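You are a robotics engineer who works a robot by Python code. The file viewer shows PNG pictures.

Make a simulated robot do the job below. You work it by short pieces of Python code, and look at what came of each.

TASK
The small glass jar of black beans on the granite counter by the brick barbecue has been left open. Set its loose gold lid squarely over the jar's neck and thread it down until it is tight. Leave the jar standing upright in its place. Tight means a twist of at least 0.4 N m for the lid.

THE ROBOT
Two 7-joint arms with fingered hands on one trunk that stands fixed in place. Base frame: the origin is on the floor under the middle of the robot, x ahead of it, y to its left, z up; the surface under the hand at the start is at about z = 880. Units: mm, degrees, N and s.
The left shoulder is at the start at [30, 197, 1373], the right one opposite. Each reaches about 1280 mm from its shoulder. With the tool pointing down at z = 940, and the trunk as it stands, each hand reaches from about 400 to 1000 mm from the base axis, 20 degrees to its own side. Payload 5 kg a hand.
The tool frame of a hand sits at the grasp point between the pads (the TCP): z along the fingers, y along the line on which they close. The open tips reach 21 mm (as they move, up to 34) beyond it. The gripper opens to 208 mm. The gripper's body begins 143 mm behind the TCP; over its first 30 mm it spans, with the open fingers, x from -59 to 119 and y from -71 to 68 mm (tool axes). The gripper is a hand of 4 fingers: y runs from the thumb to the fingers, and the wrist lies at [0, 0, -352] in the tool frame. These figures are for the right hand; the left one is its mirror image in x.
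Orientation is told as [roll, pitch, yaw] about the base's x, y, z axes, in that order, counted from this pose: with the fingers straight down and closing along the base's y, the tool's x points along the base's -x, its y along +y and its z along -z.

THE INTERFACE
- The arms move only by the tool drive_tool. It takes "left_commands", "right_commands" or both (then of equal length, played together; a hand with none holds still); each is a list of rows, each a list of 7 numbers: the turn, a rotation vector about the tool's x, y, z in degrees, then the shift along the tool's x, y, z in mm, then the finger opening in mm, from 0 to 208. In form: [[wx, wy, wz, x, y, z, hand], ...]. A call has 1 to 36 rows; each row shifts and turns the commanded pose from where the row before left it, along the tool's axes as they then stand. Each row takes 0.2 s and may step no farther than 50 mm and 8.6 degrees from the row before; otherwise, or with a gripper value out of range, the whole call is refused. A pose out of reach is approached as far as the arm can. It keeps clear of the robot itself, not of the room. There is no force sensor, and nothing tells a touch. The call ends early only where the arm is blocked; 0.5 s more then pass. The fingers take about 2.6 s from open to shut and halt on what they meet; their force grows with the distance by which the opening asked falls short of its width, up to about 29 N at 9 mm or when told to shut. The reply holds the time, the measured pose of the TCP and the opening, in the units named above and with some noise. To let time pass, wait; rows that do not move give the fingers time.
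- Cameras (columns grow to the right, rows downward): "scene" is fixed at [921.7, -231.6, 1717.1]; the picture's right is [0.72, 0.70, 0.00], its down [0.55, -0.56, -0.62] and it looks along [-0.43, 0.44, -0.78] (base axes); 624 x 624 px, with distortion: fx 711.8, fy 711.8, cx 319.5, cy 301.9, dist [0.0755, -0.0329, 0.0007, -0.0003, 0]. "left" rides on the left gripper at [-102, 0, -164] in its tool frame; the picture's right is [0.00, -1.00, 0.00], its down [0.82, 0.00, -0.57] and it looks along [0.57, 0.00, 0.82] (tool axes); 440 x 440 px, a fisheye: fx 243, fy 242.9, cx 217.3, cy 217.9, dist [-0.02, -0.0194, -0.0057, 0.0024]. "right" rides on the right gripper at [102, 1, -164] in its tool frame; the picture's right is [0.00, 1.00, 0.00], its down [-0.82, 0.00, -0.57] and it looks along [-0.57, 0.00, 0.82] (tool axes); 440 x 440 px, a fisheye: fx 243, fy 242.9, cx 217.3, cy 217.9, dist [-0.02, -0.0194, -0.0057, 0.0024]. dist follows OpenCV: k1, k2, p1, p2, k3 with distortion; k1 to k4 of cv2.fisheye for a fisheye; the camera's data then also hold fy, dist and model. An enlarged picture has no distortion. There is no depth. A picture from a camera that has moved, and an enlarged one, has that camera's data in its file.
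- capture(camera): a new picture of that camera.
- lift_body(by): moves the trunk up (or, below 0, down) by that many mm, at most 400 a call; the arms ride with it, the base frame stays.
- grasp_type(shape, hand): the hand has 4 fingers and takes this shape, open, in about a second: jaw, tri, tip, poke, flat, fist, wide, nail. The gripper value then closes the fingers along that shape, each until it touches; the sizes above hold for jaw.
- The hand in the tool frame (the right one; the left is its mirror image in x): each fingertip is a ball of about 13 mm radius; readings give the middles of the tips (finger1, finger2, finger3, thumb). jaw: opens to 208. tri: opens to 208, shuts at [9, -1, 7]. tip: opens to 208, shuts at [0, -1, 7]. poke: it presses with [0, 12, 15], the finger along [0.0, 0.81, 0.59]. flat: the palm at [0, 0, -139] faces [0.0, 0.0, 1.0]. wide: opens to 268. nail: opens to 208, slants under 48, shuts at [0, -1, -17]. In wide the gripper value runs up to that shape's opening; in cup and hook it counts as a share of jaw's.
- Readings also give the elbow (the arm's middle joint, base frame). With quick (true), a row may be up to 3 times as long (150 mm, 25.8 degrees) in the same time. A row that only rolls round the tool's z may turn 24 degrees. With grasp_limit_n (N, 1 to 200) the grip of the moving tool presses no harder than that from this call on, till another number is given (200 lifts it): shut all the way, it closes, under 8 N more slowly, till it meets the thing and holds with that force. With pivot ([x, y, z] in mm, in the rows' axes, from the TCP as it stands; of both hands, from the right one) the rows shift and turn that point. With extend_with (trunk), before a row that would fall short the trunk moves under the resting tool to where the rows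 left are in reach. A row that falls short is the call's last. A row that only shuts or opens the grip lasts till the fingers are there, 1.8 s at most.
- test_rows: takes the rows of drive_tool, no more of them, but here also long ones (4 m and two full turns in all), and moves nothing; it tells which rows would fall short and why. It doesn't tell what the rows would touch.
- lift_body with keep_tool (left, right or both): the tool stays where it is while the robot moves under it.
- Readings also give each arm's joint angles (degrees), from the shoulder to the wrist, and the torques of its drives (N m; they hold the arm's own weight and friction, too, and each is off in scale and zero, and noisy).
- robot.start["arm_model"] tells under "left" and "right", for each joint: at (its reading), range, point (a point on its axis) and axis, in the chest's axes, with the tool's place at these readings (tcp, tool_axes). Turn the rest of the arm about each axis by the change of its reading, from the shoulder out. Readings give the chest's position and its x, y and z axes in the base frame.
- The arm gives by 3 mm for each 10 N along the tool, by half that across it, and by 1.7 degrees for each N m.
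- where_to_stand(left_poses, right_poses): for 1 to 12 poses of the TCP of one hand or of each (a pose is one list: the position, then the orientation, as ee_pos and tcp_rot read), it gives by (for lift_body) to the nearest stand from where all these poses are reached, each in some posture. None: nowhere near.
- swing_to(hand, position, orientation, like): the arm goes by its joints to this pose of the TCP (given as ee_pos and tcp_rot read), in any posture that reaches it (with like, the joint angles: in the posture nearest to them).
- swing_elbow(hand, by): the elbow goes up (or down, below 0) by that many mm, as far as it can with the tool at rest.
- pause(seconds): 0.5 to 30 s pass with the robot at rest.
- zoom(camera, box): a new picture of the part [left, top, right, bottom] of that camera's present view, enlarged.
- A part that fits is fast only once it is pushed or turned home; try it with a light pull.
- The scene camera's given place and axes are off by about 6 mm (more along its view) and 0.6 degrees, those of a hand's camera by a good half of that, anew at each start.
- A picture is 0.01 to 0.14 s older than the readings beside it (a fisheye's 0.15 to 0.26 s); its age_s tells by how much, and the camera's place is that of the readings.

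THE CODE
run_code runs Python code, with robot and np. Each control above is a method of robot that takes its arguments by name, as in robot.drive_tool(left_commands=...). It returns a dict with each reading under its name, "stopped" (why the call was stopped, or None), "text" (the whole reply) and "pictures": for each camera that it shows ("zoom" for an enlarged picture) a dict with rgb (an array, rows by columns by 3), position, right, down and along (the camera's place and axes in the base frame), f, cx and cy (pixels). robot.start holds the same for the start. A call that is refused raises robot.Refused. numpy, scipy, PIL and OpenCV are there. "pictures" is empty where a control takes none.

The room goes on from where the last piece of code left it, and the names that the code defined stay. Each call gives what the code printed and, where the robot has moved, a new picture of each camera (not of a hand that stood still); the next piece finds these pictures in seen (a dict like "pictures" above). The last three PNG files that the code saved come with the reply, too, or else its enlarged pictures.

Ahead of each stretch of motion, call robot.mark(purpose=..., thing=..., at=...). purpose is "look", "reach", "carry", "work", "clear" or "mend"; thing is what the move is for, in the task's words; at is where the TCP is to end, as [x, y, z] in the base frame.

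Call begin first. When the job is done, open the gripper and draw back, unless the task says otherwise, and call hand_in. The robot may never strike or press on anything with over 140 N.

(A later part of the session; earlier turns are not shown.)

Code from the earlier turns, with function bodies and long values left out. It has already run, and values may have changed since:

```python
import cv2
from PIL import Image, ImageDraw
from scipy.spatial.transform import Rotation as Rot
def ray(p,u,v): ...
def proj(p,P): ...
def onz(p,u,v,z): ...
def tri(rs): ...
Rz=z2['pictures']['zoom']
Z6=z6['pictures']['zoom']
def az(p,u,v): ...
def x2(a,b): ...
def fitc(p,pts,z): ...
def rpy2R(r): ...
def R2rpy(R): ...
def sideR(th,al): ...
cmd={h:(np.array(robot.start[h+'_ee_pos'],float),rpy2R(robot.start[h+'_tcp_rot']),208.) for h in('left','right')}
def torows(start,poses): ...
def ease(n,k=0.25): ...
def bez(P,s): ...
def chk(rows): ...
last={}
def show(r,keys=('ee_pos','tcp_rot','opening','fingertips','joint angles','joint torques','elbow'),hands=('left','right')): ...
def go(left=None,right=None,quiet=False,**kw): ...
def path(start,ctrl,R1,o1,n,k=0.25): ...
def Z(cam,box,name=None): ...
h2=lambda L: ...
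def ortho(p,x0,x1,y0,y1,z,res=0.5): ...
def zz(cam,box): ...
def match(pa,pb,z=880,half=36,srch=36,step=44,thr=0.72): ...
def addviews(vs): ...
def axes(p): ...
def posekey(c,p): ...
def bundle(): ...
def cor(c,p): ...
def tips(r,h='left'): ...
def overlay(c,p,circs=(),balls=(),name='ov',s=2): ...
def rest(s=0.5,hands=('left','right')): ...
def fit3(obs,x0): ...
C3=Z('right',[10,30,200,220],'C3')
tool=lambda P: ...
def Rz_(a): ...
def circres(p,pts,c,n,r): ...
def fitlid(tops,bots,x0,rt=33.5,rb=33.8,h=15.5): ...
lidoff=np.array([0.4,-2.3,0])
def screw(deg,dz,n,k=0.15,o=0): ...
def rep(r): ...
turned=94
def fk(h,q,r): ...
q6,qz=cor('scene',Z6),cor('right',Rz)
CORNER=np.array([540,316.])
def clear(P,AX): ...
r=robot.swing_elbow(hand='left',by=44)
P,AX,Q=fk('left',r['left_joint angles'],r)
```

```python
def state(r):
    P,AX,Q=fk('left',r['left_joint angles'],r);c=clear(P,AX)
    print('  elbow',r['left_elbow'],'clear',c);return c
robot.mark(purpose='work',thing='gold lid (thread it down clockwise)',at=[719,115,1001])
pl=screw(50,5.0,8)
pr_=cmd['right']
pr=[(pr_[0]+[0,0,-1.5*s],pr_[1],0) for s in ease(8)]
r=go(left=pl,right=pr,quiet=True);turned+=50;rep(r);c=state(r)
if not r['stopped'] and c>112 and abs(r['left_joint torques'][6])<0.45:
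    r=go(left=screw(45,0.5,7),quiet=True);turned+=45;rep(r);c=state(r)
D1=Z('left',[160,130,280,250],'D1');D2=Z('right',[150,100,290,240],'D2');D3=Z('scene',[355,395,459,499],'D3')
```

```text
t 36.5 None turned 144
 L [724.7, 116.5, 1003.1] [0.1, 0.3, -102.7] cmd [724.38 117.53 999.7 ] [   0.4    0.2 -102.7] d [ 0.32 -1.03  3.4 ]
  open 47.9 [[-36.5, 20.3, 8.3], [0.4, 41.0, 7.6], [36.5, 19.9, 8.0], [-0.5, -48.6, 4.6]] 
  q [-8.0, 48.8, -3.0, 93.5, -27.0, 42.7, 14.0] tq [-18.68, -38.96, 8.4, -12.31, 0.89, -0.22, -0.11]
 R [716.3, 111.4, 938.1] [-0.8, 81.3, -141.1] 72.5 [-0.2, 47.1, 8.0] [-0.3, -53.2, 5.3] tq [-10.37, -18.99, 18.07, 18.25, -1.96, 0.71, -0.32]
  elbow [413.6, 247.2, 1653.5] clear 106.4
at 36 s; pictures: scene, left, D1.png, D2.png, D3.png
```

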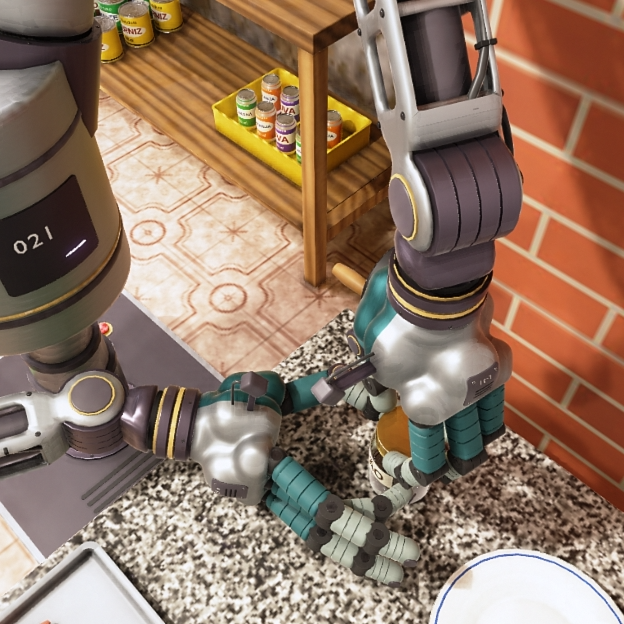

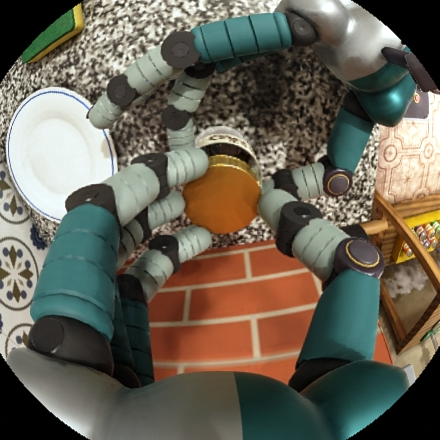

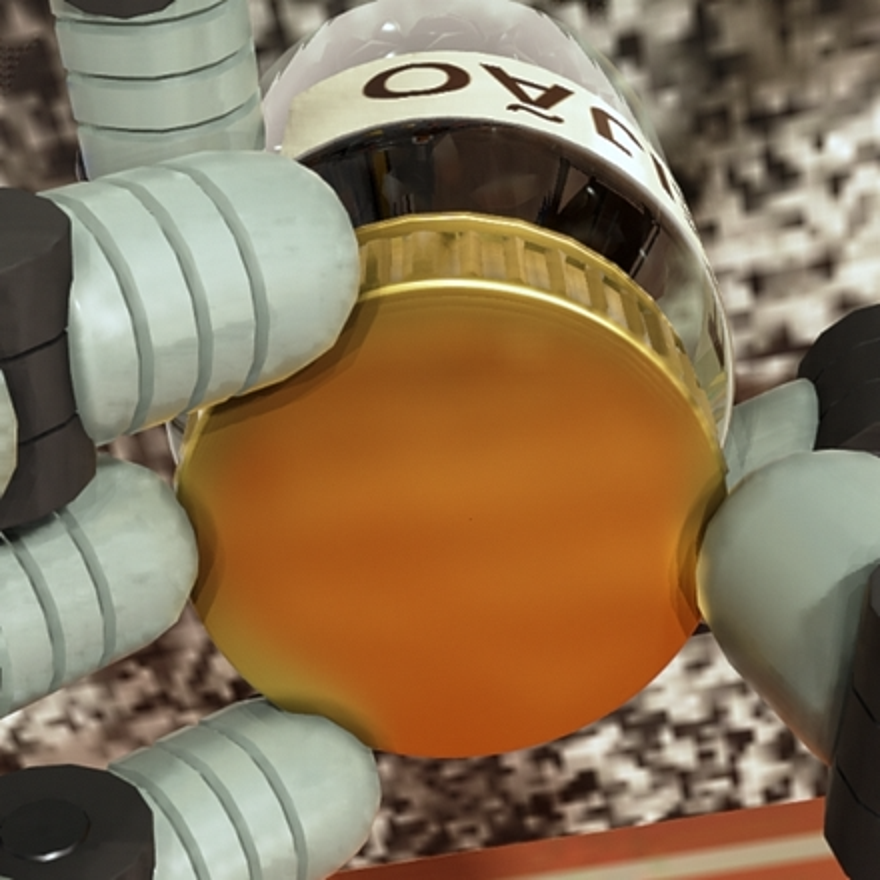

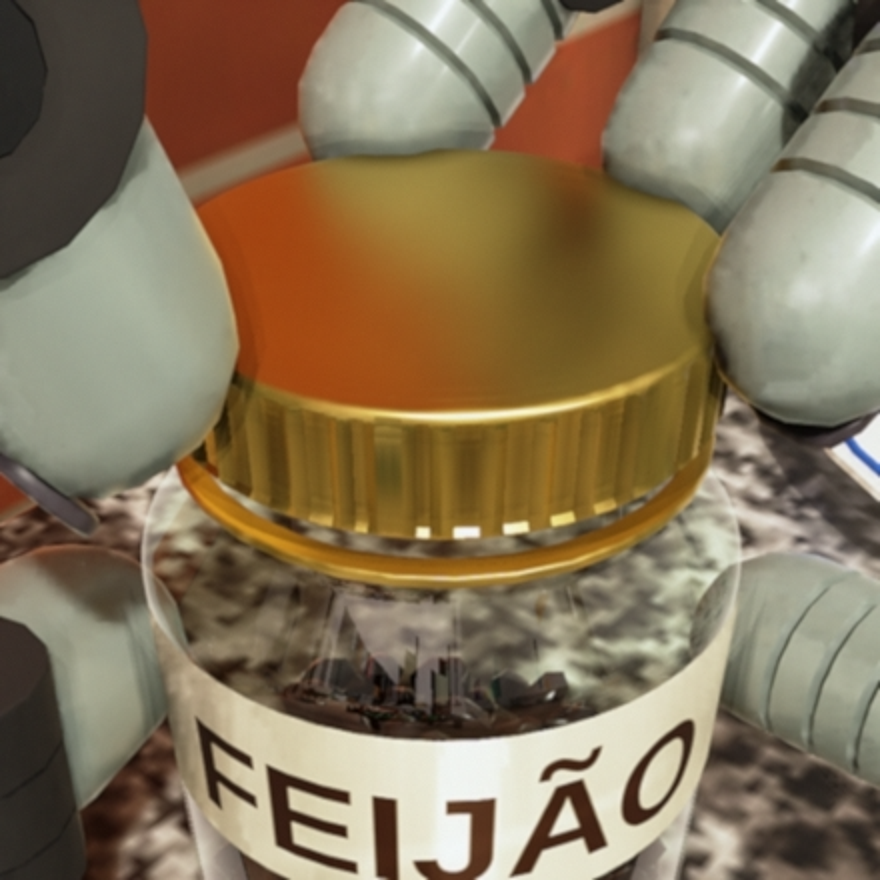

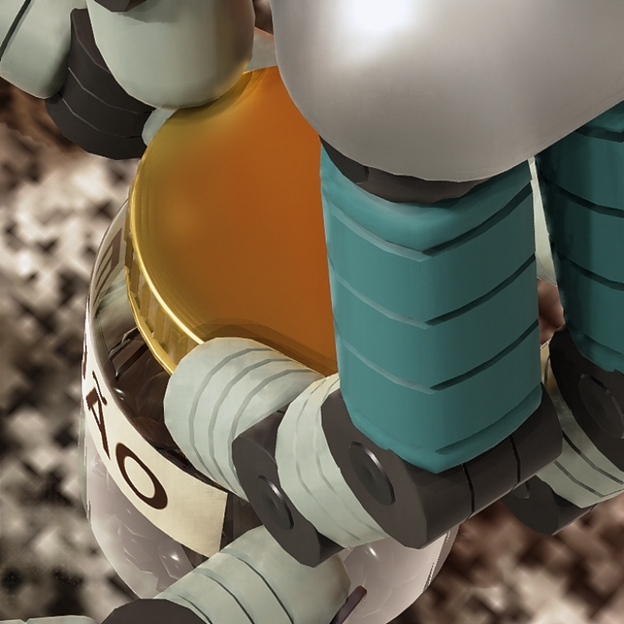

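```python
def sim(q,degs,r,dz=0):
    q=np.array(q,float);out=[]
    for deg in degs:
        n=int(abs(deg))
        for i in range(n):
            P,AX,Q=fk('left',q,r)
            J=np.vstack([np.cross(AX,P[7]-P[:7]).T,AX.T])
            q=q+np.degrees(np.linalg.pinv(J)@np.array([0,0,0,0,0,-np.radians(deg/n)]))
        P,AX,Q=fk('left',q,r);out.append((deg,q.round(1).tolist(),P[3].round().tolist(),float(clear(P,AX))))
    return out
print(sim([-16.0,49.6,-14.7,93.7,-13.9,40.5,54.4],[50],last))
print(sim([-8.0,48.4,-3.0,94.4,-27.3,42.5,158.6],[94,12],last))
for o in sim(last['left_joint angles'],[25,-200,60,60,60,20],last): print(o)
```

```text
[(50, [-7.5, 48.5, -2.7, 93.8, -26.9, 42.7, 13.9], [415.0, 247.0, 1657.0], 103.1)]
[(94, [7.0, 49.6, 17.9, 94.6, -46.3, 49.2, 77.2], [421.0, 324.0, 1623.0], 45.4), (12, [8.7, 50.1, 20.3, 94.5, -48.2, 50.3, 66.4], [421.0, 332.0, 1617.0], 38.9)]
(25, [-3.8, 48.7, 2.9, 93.6, -32.8, 44.2, -7.0], [418.0, 267.0, 1649.0], 88.2)
(-200, [-34.2, 58.6, -43.4, 92.3, 23.9, 43.7, 151.1], [398.0, 71.0, 1656.0], 198.5)
(60, [-26.3, 53.5, -30.1, 92.3, 5.4, 41.2, 104.9], [405.0, 131.0, 1667.0], 194.2)
(60, [-17.1, 50.2, -16.0, 92.9, -12.5, 40.9, 58.4], [411.0, 191.0, 1667.0], 147.9)
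(60, [-7.0, 48.7, -1.7, 93.3, -28.1, 43.1, 9.6], [416.0, 249.0, 1655.0], 101.7)
(20, [-3.6, 48.7, 3.0, 93.3, -32.6, 44.4, -7.3], [418.0, 267.0, 1648.0], 87.2)
at 36 s; pictures: none, as the robot has not moved
```

```python
def screw(deg,dz,n,k=0.15,o=0):
    p,R,_=cmd['left'];c=p+R@lidoff;out=[]
    for s in ease(n,k):
        Q=R@Rz_(deg*s);out.append((c+[0,0,-dz*s]-Q@lidoff,Q,o))
    return out
def torows(start,poses):
    p,R,_=start;rows=[]
    for q,Q,o in poses:
        w=Rot.from_matrix(R.T@Q).as_rotvec(degrees=True);t=R.T@(q-p)
        w[np.abs(w)<1e-7]=0;t[np.abs(t)<1e-7]=0
        rows.append([*map(float,w),*map(float,t),float(o)]);p,R=q,Q
    return rows
r=go(left=screw(25,0.3,4,k=0.3),quiet=True);turned+=25;rep(r);c=state(r)
assert not r['stopped']
robot.mark(purpose='reach',thing='gold lid (fresh, deeper grip for the next stroke)',at=[719,118,993.5])
p,R,_=cmd['left']
r=go(left=[(p,R,88),(p,R,88)],quiet=True);rep(r)
if min(t[1] for t in r['left_fingertips'][:3])>46 and not r['stopped']:
    try:
        r=go(left=screw(-210,7.5,18,k=0.25,o=88),quiet=True)
    except robot.Refused as e:
        print(e);r=go(left=screw(-210,7.5,30,k=0.15,o=88),quiet=True)
    rep(r);c=state(r)
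D1=Z('left',[140,120,300,280],'D1');D2=Z('right',[140,90,300,250],'D2');D3=Z('scene',[345,385,469,509],'D3')
```

```text
t 37.6 None turned 169
 L [724.1, 116.9, 1002.1] [0.3, 0.7, -127.5] cmd [723.8  116.7  999.39] [   0.28    0.35 -127.7 ] d [0.3  0.2  2.71]
  open 47.9 [[-36.5, 20.3, 8.3], [0.4, 41.0, 7.6], [36.5, 19.9, 8.0], [-0.5, -48.6, 4.6]] 
  q [-4.4, 48.7, 2.3, 94.0, -33.0, 43.7, -6.2] tq [-17.88, -40.12, 10.1, -11.04, 0.88, 0.1, -0.09]
 R [715.9, 111.3, 937.6] [-0.4, 81.2, -140.8] 72.5 [-0.2, 47.1, 8.0] [-0.3, -53.2, 5.3] tq [-11.73, -18.17, 18.2, 18.58, -1.96, 0.29, -0.4]
  elbow [414.3, 263.9, 1649.8] clear 91.9
t 39.9 None turned 169
 L [724.2, 115.5, 999.2] [0.3, 0.8, -127.7] cmd [723.8  116.7  999.39] [   0.28    0.35 -127.7 ] d [ 0.4  -1.2  -0.19]
  open 88.3 [[-36.1, 56.7, 8.2], [0.0, 56.6, 8.5], [37.7, 57.6, 8.1], [0.2, -59.9, 6.4]] 
  q [-4.4, 48.8, 2.2, 94.4, -33.2, 43.2, -6.3] tq [-18.61, -46.36, 9.52, -15.53, -0.03, -0.23, -0.08]
 R [716.2, 111.5, 937.3] [-1.0, 81.2, -141.3] 72.5 [-0.2, 47.1, 8.0] [-0.3, -53.2, 5.3] tq [-11.2, -18.95, 17.49, 18.52, -2.01, 0.45, -0.47]
t 43.9 None turned 169
 L [719.3, 117.4, 990.6] [-0.7, -0.4, 82.5] cmd [720.   119.13 991.87] [-0.42 -0.16 82.3 ] d [-0.7  -1.73 -1.27]
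  open 88.2 [[-36.1, 56.7, 8.2], [0.0, 56.6, 8.5], [37.7, 57.6, 8.1], [0.4, -59.0, 5.7]] 
  q [-36.4, 60.0, -46.0, 95.1, 28.9, 40.7, 157.5] tq [-18.14, -41.94, -7.97, -15.59, -0.13, 0.05, -0.09]
 R [716.1, 111.6, 937.3] [-1.2, 81.1, -141.5] 72.5 [-0.2, 47.1, 8.0] [-0.3, -53.2, 5.3] tq [-10.85, -20.45, 17.78, 18.88, -1.96, 0.16, -0.44]
  elbow [391.8, 55.4, 1650.7] clear 201.9
at 44 s; pictures: scene, left, D1.png, D2.png, D3.png
```

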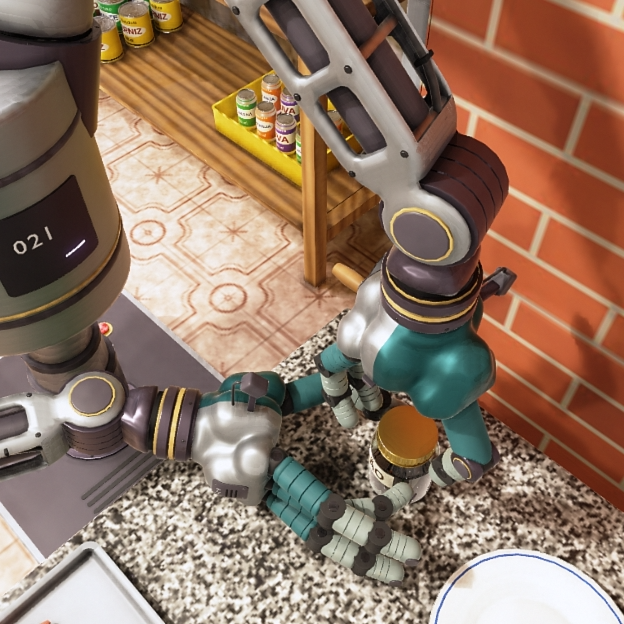

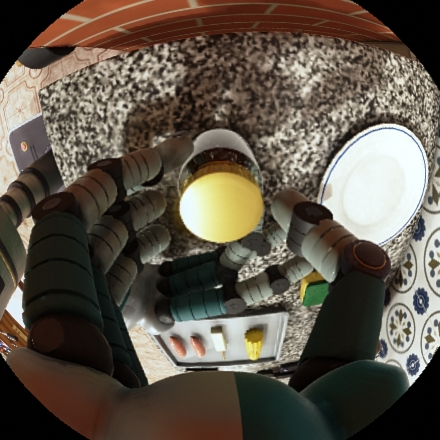

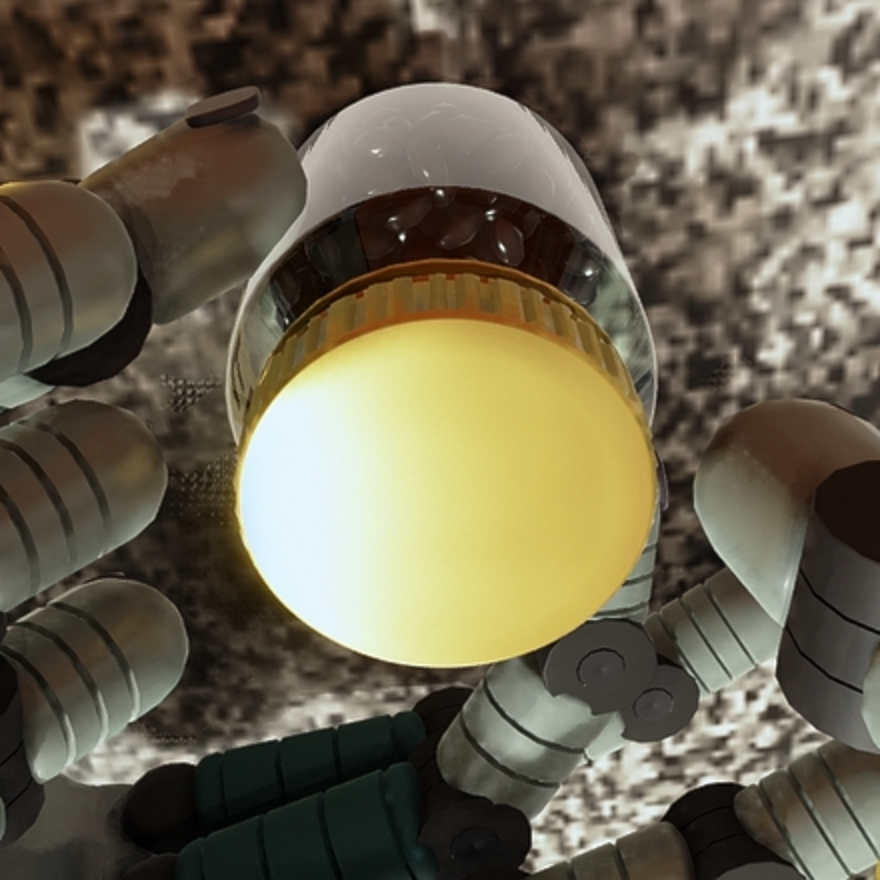

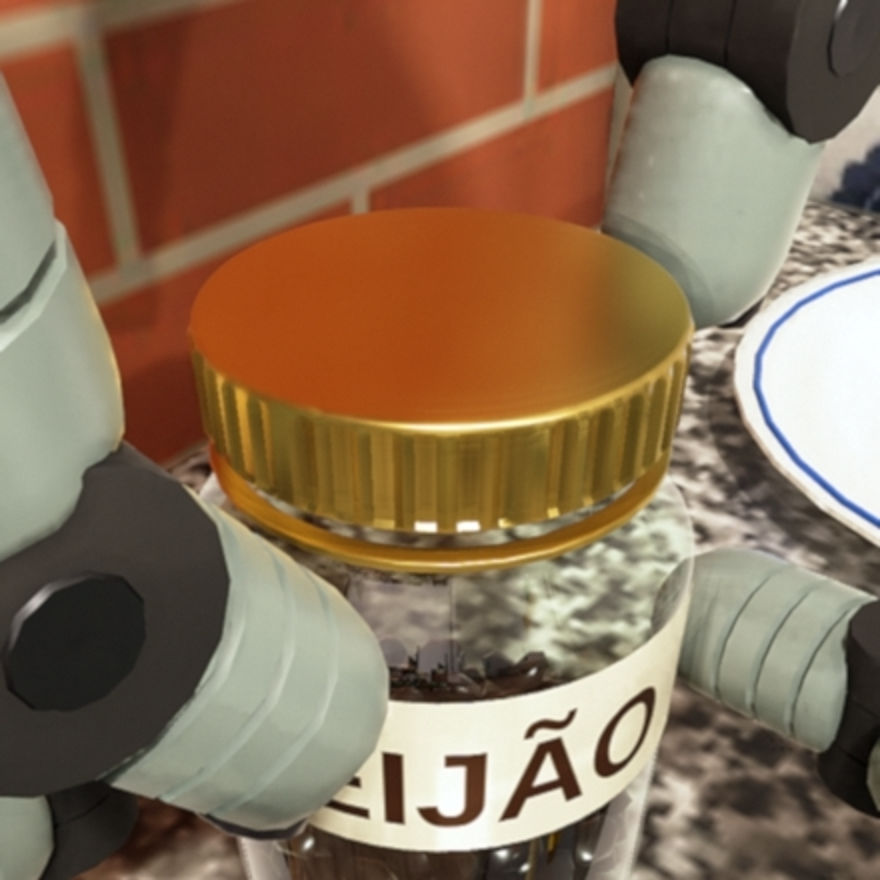

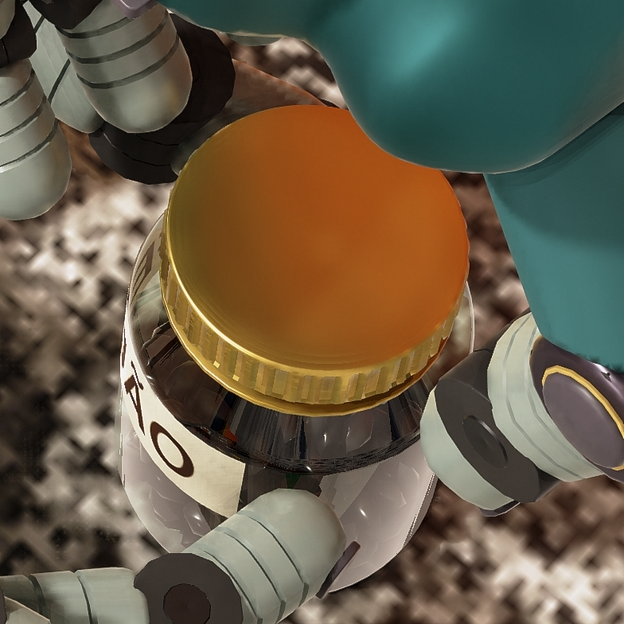

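```python
qL,qR,qS=cor('left',D1),cor('right',D2),cor('scene',D3)
topD1=h2([(445,319),(350,340),(275,400),(240,490),(265,580),(340,645),(450,667),(560,635),(630,570),(655,485),(620,395),(540,338)])
topD2=h2([(190,325),(230,258),(330,217),(440,207),(560,220),(650,258),(692,325),(650,383),(560,415),(450,428),(330,415),(235,378)])
botD2=h2([(215,455),(270,502),(350,525),(450,533),(550,519),(630,483)])
topD3=[(310,105),(235,121),(185,165),(168,225),(190,300),(250,355),(320,373),(400,355),(455,300),(470,245),(455,185)]
ringD2=h2([(215,480),(250,525),(380,568),(450,573),(540,561),(620,525),(662,480)])
ringD1=h2([(300,315),(370,272),(445,258),(520,271),(585,311)])
lid=fitlid([(qR,topD2),(qL,topD1),(qS,topD3)],[(qR,botD2)],[721,116,992],h=14);print('lid',lid)
print('ring',fit3([(qL,ringD1),(qR,ringD2)],[720,116,974,34]))
for z in (990,992,994):print(z,fitc(qL,topD1,z),fitc(qR,topD2,z))
# fingertips by picture
mid=tri([ray(qL,*h2([(85,478)])[0]),ray(qS,20,170)]);print(mid)
print(tips(last))
for uv,z in (((85,480),982.5),((115,650),982.5),((792,492),985)): print(onz(qL,*h2([uv])[0],z))
```

```text
lid (array([723.21, 116.36, 992.01,   0.84,  -0.23,  14.62]), np.float64(1.34))
ring (array([723.34, 116.81, 970.76,  33.67]), np.float64(0.69))
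990 (array([724.02, 114.91,  33.48]), np.float64(0.37)) (array([726.37, 119.14,  34.77]), np.float64(0.69))
992 (array([724.11, 116.2 ,  33.07]), np.float64(0.36)) (array([722.88, 116.31,  33.77]), np.float64(0.67))
994 (array([724.21, 117.5 ,  32.66]), np.float64(0.36)) (array([719.39, 113.48,  32.76]), np.float64(0.65))
(array([648.25, 102.51, 944.64]), [1.46, 1.46])
[[667.91 160.64 981.96]
 [663.3  124.84 981.41]
 [657.38  87.59 981.53]
 [777.81 109.33 985.62]]
[664.49 123.76 982.5 ]
[659.66  87.41 982.5 ]
[781.31 107.8  985.  ]
at 44 s; pictures: none, as the robot has not moved
```

```python
p,R,_=cmd['left']
R1=rpy2R([0.15,0.1,82.3]);p1=p+[2.2,0.4,1.8]
robot.mark(purpose='reach',thing='gold lid (grip its side)',at=[721.5,117.8,992.4])
r=go(left=[(p1,R1,80),(p1,R1,0)]+[(p1,R1,0)]*4,quiet=True,grasp_limit_n=200);rep(r)
D1=Z('left',[140,120,300,280],'D1');D2=Z('right',[140,90,300,250],'D2');D3=Z('scene',[345,385,469,509],'D3')
```

```text
t 46.4 None turned 169
 L [721.7, 118.2, 993.4] [-0.3, 0.2, 82.4] cmd [722.2  119.53 993.67] [ 0.15  0.1  82.3 ] d [-0.5  -1.33 -0.27]
  open 54.8 [[-36.9, 28.0, 9.2], [-0.2, 46.2, 9.2], [36.7, 29.9, 8.8], [-0.2, -48.9, 6.7]] 
  q [-35.8, 60.1, -46.0, 94.0, 28.8, 42.1, 157.5] tq [-18.53, -42.88, -7.83, -16.08, 0.02, 0.04, -0.1]
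 R [716.0, 111.5, 937.3] [-1.3, 81.2, -141.7] 72.5 [-0.2, 47.1, 8.0] [-0.3, -53.2, 5.3] tq [-10.91, -17.0, 16.69, 18.83, -2.16, 0.06, -0.34]
at 46 s; pictures: scene, left, D1.png, D2.png, D3.png
```

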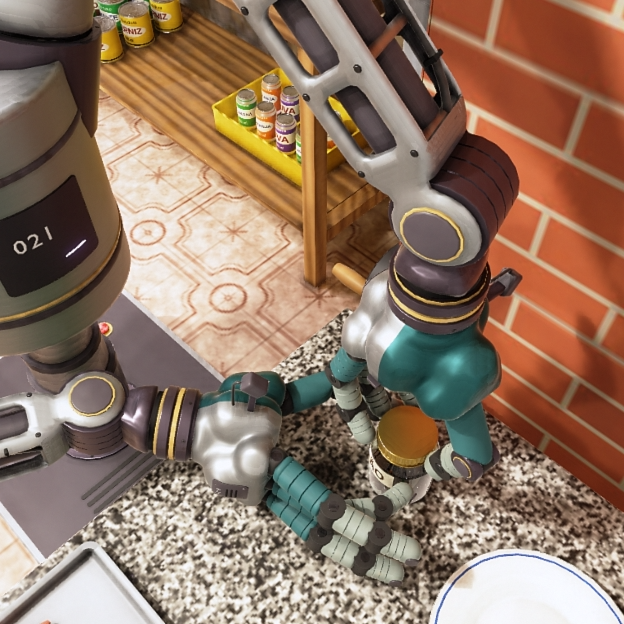

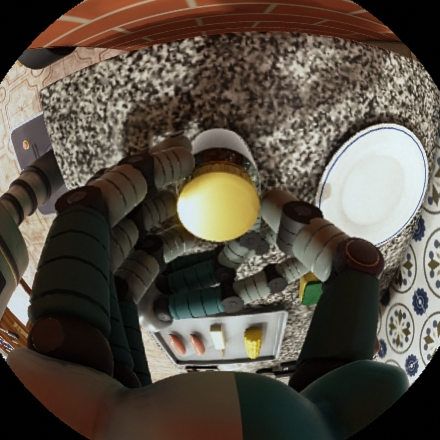

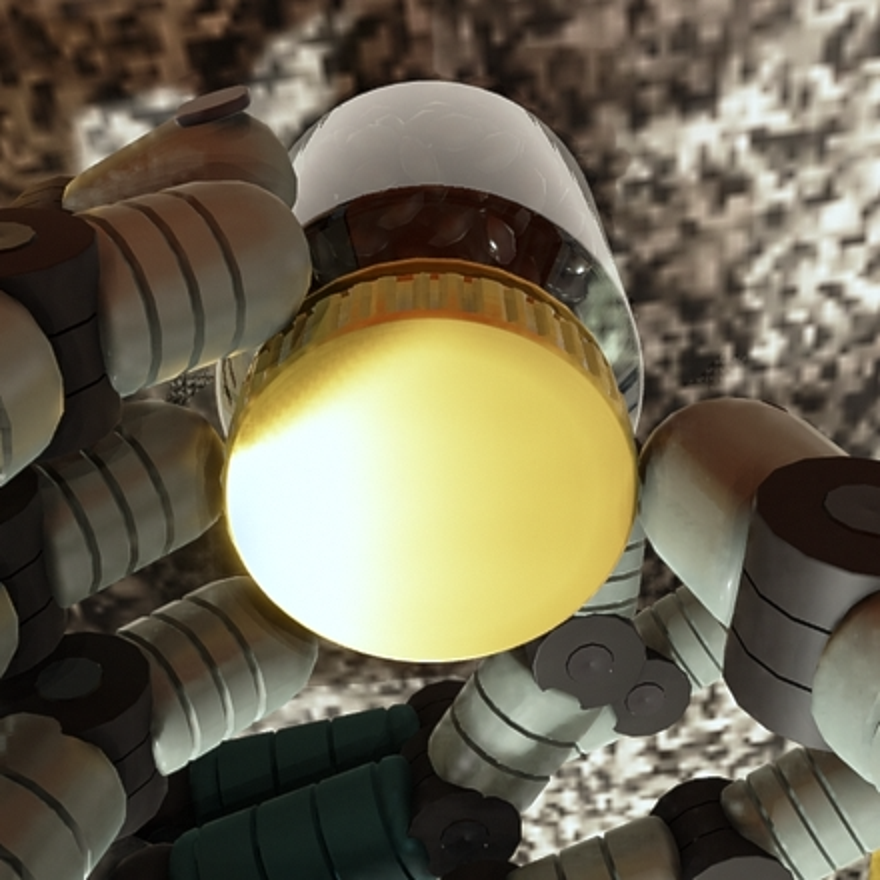

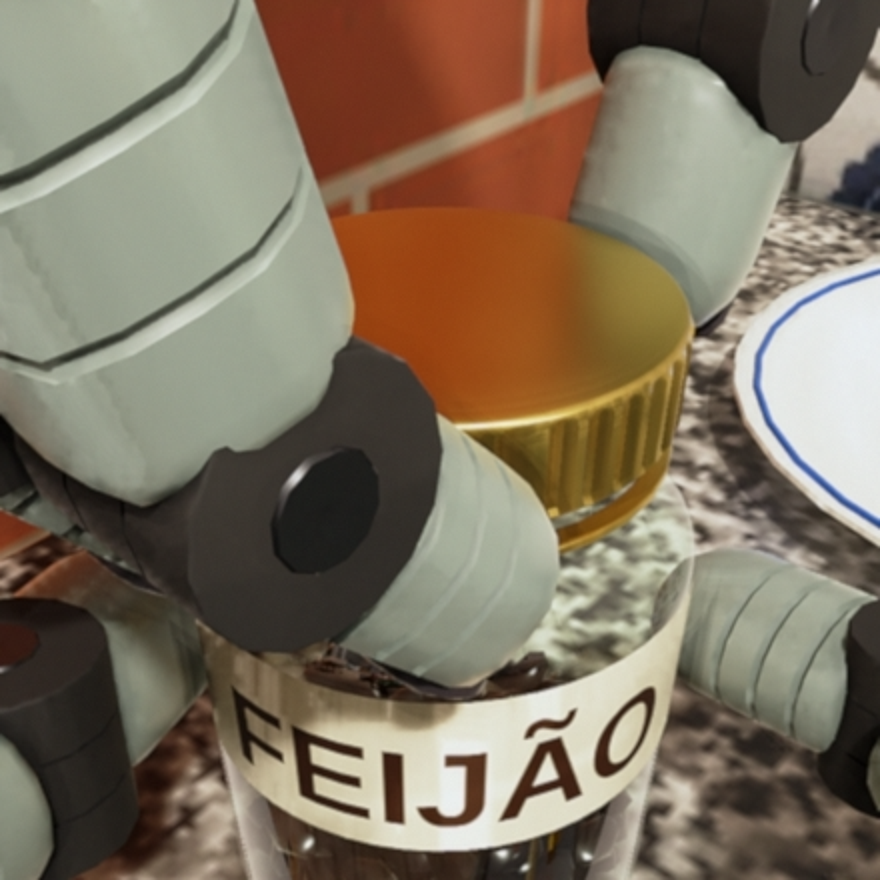

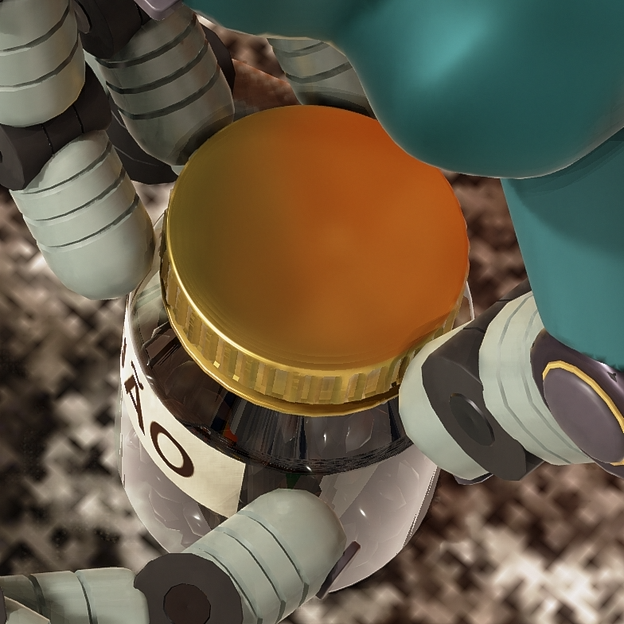

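```python
lidoff=np.array([0,-0.6,0])
robot.mark(purpose='work',thing='gold lid (thread it down clockwise until tight)',at=[722,117,990])
def tq(r): return -(r['left_joint torques'][6]+0.08)
for deg,dz,n in ((100,2.0,10),(50,0.7,6),(50,0.7,6)):
    r=go(left=screw(deg,dz,n,k=0.2),quiet=True);turned+=deg;rep(r);c=state(r)
    if r['stopped'] or tq(r)>0.2 or c<125: break
D1=Z('left',[140,120,300,280],'D1');D2=Z('right',[140,90,300,250],'D2');D3=Z('scene',[345,385,469,509],'D3')
```

```text
t 48.7 None turned 269
 L [721.3, 118.4, 990.8] [0.1, -0.3, -16.9] cmd [722.98 120.02 991.67] [ -0.12   0.13 -17.7 ] d [-1.68 -1.62 -0.87]
  open 50.5 [[-37.2, 22.5, 8.0], [-0.4, 44.1, 8.4], [36.4, 24.9, 8.1], [0.1, -46.4, 4.9]] 
  q [-21.7, 52.0, -23.4, 94.1, -2.8, 38.4, 81.7] tq [-18.19, -43.97, 0.13, -15.13, -0.98, 0.19, -0.69]
 R [715.7, 111.6, 937.2] [-1.8, 81.2, -142.8] 73.0 [0.1, 47.5, 7.1] [0.0, -54.4, 5.3] tq [-9.7, -20.42, 18.77, 17.29, -2.3, -0.03, -0.62]
  elbow [408.7, 161.5, 1665.7] clear 171.6
at 49 s; pictures: scene, left, D1.png, D2.png, D3.png
```

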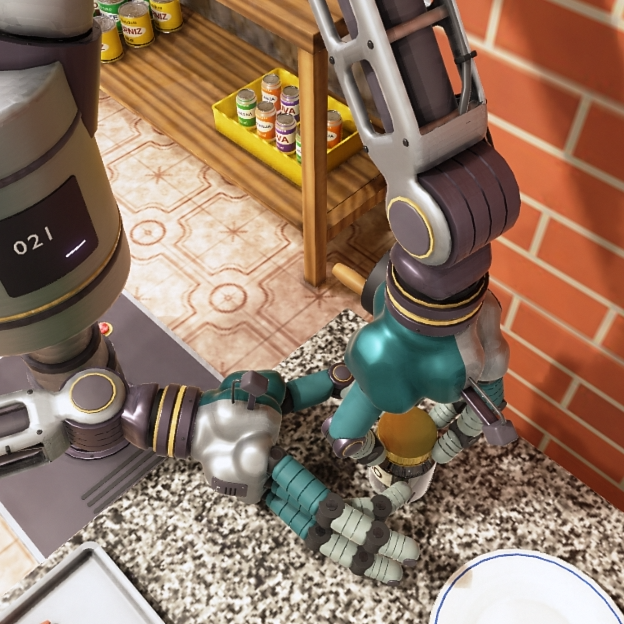

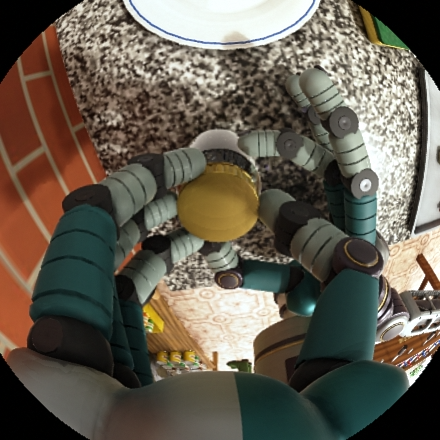

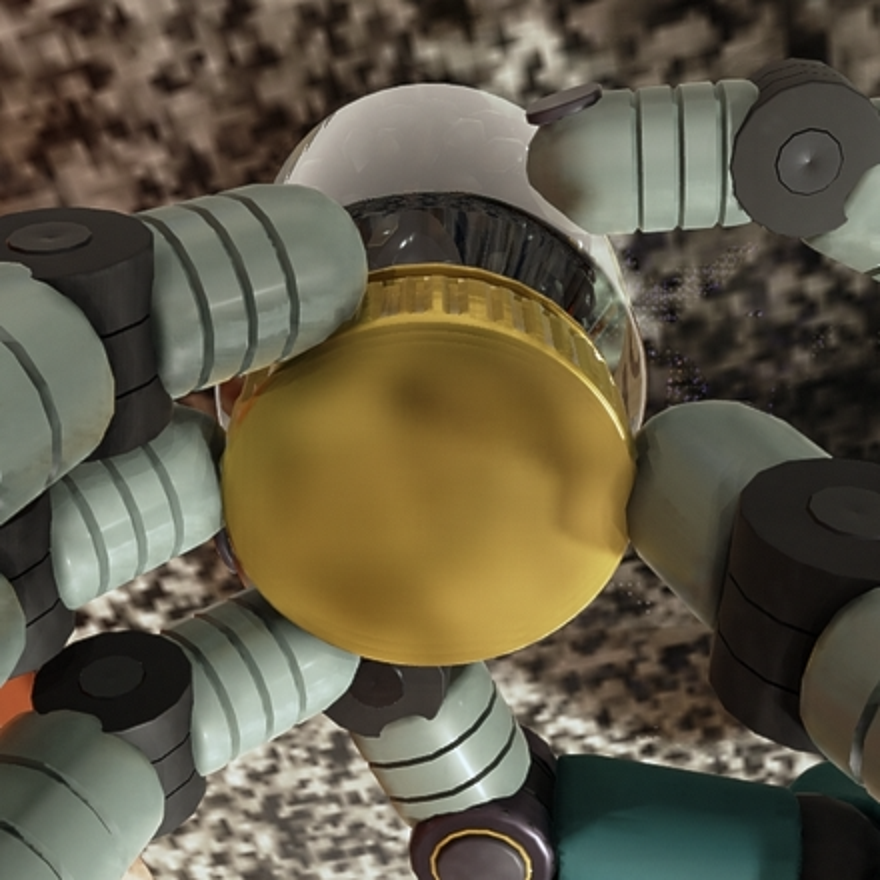

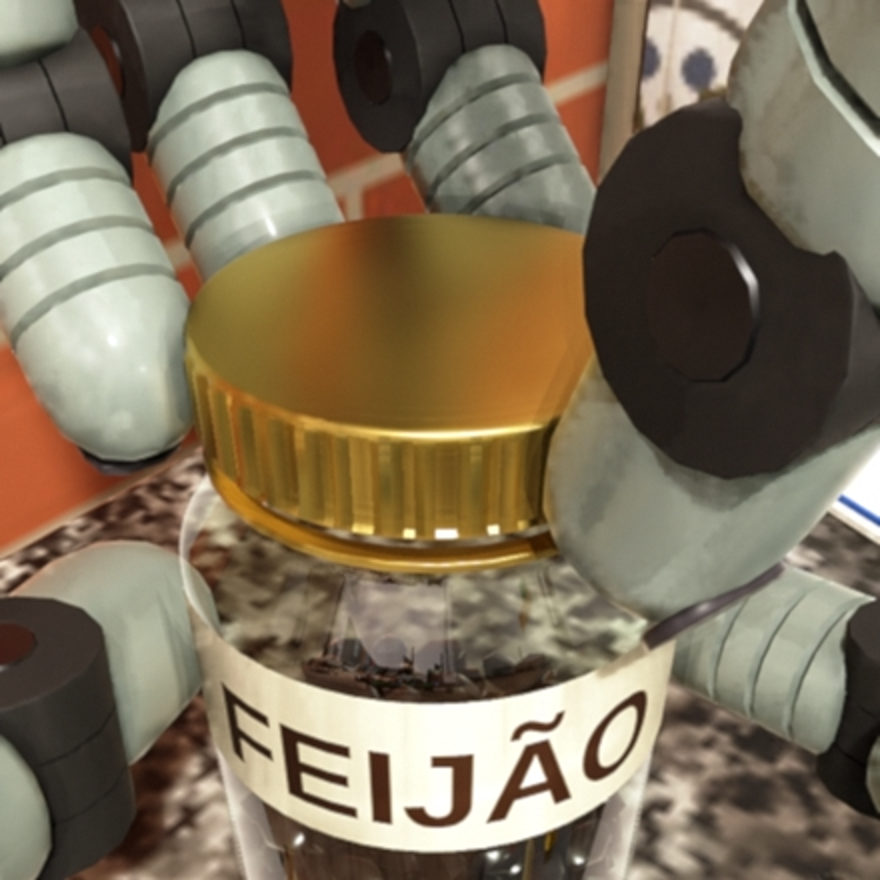

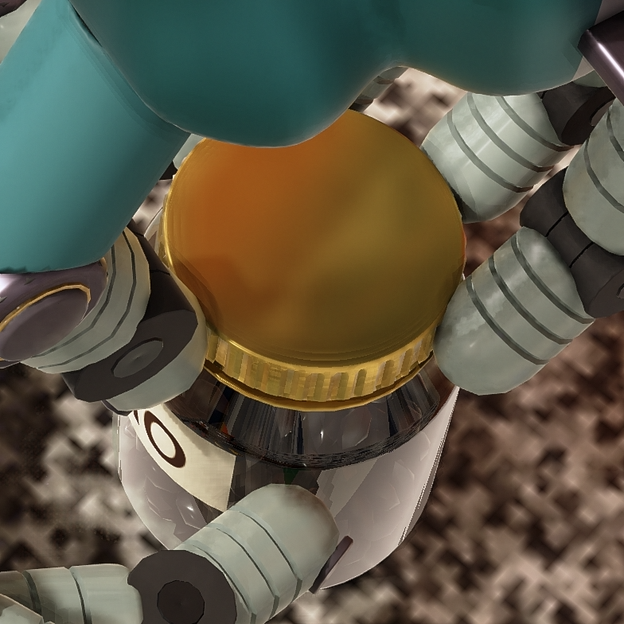

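```python
prevD=(D1,D2,D3)
r=go(left=screw(7,0.1,3,k=0.3),quiet=True);turned+=7;rep(r)
r=robot.pause(seconds=0.5);last.update(r);rep(r);state(r)
D1=Z('left',[140,120,300,280],'D1');D2=Z('right',[140,90,300,250],'D2');D3=Z('scene',[345,385,469,509],'D3')
```

```text
t 49.6 None turned 276
 L [721.2, 118.7, 990.6] [0.2, -0.2, -23.4] cmd [723.05 119.99 991.57] [ -0.14   0.11 -24.7 ] d [-1.85 -1.29 -0.97]
  open 50.4 [[-37.2, 22.5, 8.0], [-0.4, 44.1, 8.4], [36.8, 23.9, 8.7], [0.1, -46.4, 4.9]] 
  q [-20.7, 51.7, -21.9, 94.1, -4.8, 38.4, 76.6] tq [-19.47, -44.26, 1.93, -17.66, -0.73, -0.62, -0.7]
 R [716.1, 111.4, 937.2] [-2.2, 81.2, -143.5] 73.3 [-0.6, 46.2, 6.8] [0.0, -54.4, 5.3] tq [-9.55, -19.04, 18.37, 17.57, -2.27, 0.47, -0.68]
t 50.1 None turned 276
 L [721.3, 118.7, 990.6] [0.2, -0.2, -23.4] cmd [723.05 119.99 991.57] [ -0.14   0.11 -24.7 ] d [-1.75 -1.29 -0.97]
  open 50.4 [[-37.2, 22.5, 8.0], [-0.4, 44.1, 8.4], [36.8, 23.9, 8.7], [0.1, -46.4, 4.9]] 
  q [-20.7, 51.7, -22.0, 94.0, -4.8, 38.4, 76.7] tq [-19.5, -44.16, 1.67, -17.57, -0.58, -0.77, -0.7]
 R [716.1, 111.4, 937.2] [-2.4, 81.1, -143.7] 73.3 [-0.6, 46.2, 6.8] [0.0, -54.4, 5.3] tq [-9.83, -19.57, 18.56, 17.1, -2.24, 0.51, -0.58]
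  elbow [408.4, 170.3, 1665.7] clear 166.4
at 50 s; pictures: scene, left, D1.png, D2.png, D3.png
```

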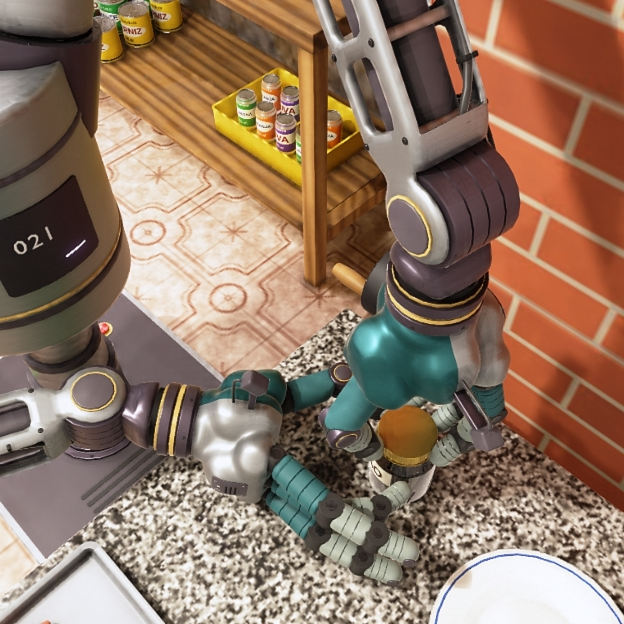

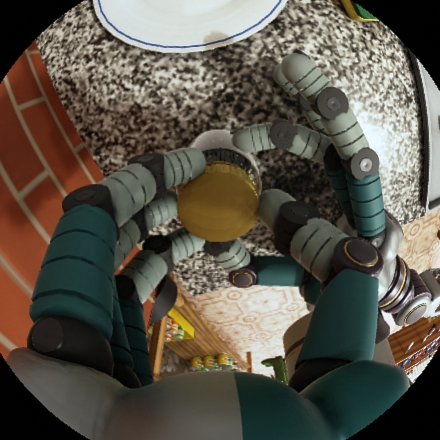

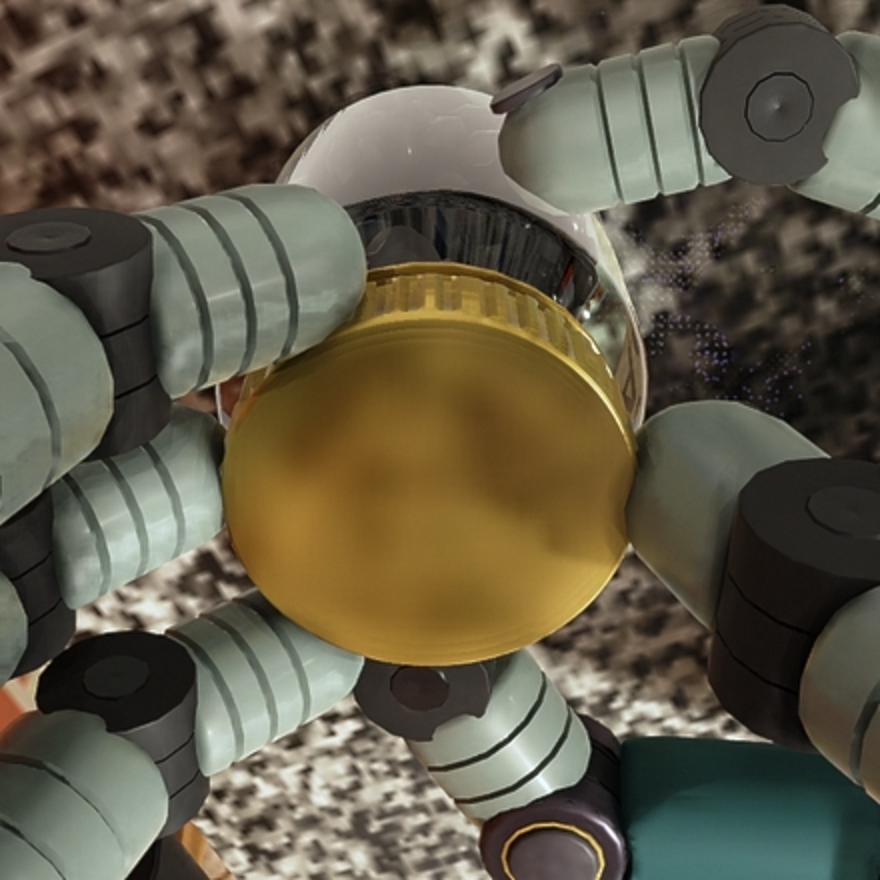

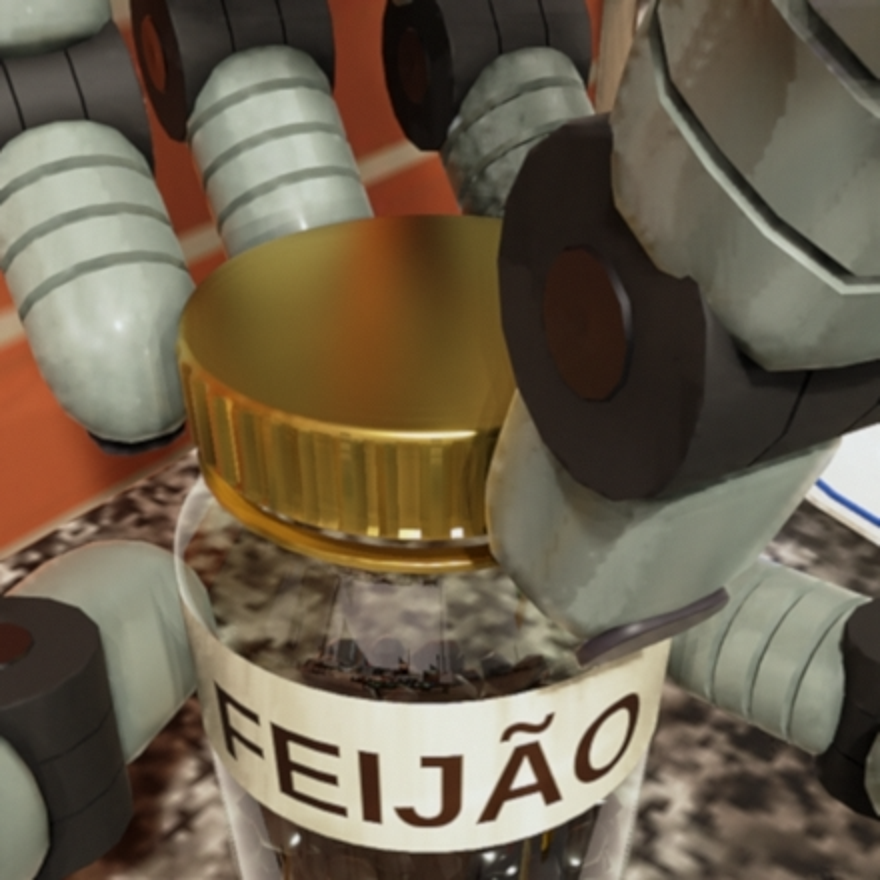

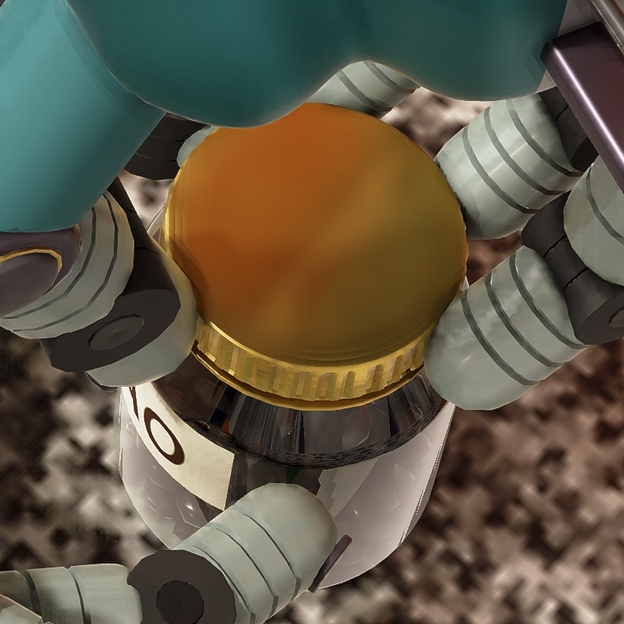

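```python
def unwrap(p,c,r,z0,z1,a0,a1,da=0.1,nz=40):
    a=np.radians(np.arange(a0,a1,da));zs=np.linspace(z1,z0,nz)
    A,Zs=np.meshgrid(a,zs);P=np.stack([c[0]+r*np.cos(A).ravel(),c[1]+r*np.sin(A).ravel(),Zs.ravel()],1)
    uv=proj(p,P).astype(np.float32)
    return cv2.remap(np.ascontiguousarray(p['rgb']),uv[:,0].reshape(A.shape),uv[:,1].reshape(A.shape),cv2.INTER_CUBIC)
c=(722.8,117.0)
rows=[]
for p in (prevD[0],D1): rows.append(unwrap(cor('left',p),c,33.6,974,994,-60,30,nz=100))
for p in (prevD[2],D3): rows.append(unwrap(cor('scene',p),c,33.6,974,994,-105,-15,nz=100))
for p in (prevD[1],D2): rows.append(unwrap(cor('right',p),c,33.6,974,994,-200,-110,nz=100))
for p in (prevD[1],D2): rows.append(unwrap(cor('right',p),c,39.3,915,950,-185,-95,nz=100))
Image.fromarray(np.vstack(rows)).save('unw.png')
```

```text
at 50 s; pictures: unw.png
```

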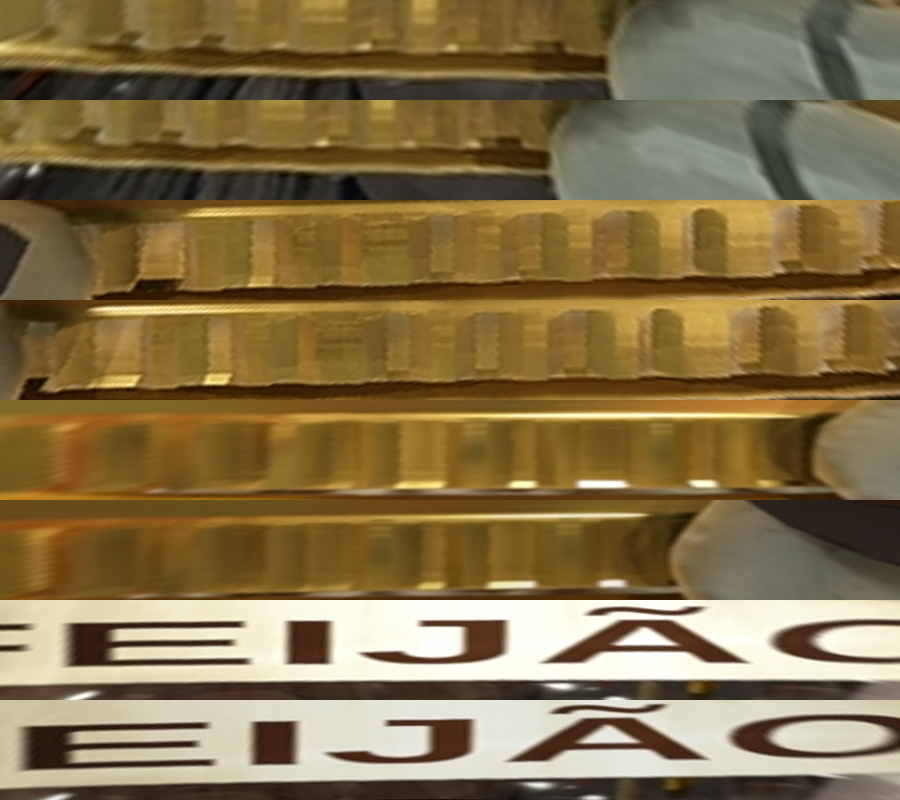

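```python
prevD=(D1,D2,D3)
r=go(left=screw(15,0.15,5,k=0.3),quiet=True);turned+=15;rep(r);state(r)
D1=Z('left',[140,120,300,280]);D2=Z('right',[140,90,300,250],'D2');D3=Z('scene',[345,385,469,509],'D3')
def cmpw():
    rows=[]
    for p in (prevD[2],D3): rows.append(unwrap(cor('scene',p),c,33.6,970,992,-105,-15,nz=100))
    for p in (prevD[2],D3): rows.append(unwrap(cor('scene',p),c,39.3,915,950,-150,-60,nz=100))
    for p in (prevD[0],D1): rows.append(unwrap(cor('left',p),c,33.6,970,992,-80,10,nz=100))
    for p in (prevD[1],D2): rows.append(unwrap(cor('right',p),c,39.3,915,950,-185,-95,nz=100))
    Image.fromarray(np.vstack(rows)).save('unw.png')
cmpw()
```

```text
t 51.5 None turned 291
 L [721.4, 119.2, 991.5] [0.2, 0.0, -38.0] cmd [723.18 119.91 991.42] [ -0.16   0.07 -39.7 ] d [-1.78 -0.71  0.08]
  open 49.5 [[-37.3, 23.0, 8.0], [-0.4, 44.1, 8.4], [37.3, 22.0, 7.4], [-0.4, -45.0, 4.8]] 
  q [-18.4, 51.0, -18.7, 94.0, -9.1, 38.7, 65.3] tq [-20.96, -46.06, 4.91, -16.75, -0.13, -0.76, -0.96]
 R [717.3, 110.9, 936.1] [-2.8, 81.1, -144.5] 73.2 [-0.6, 46.2, 6.8] [0.0, -54.4, 5.3] tq [-9.77, -18.93, 17.43, 19.03, -2.11, 1.04, -0.79]
  elbow [411.6, 183.7, 1663.9] clear 154.6
at 51 s; pictures: scene, left, D2.png, D3.png, unw.png
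```

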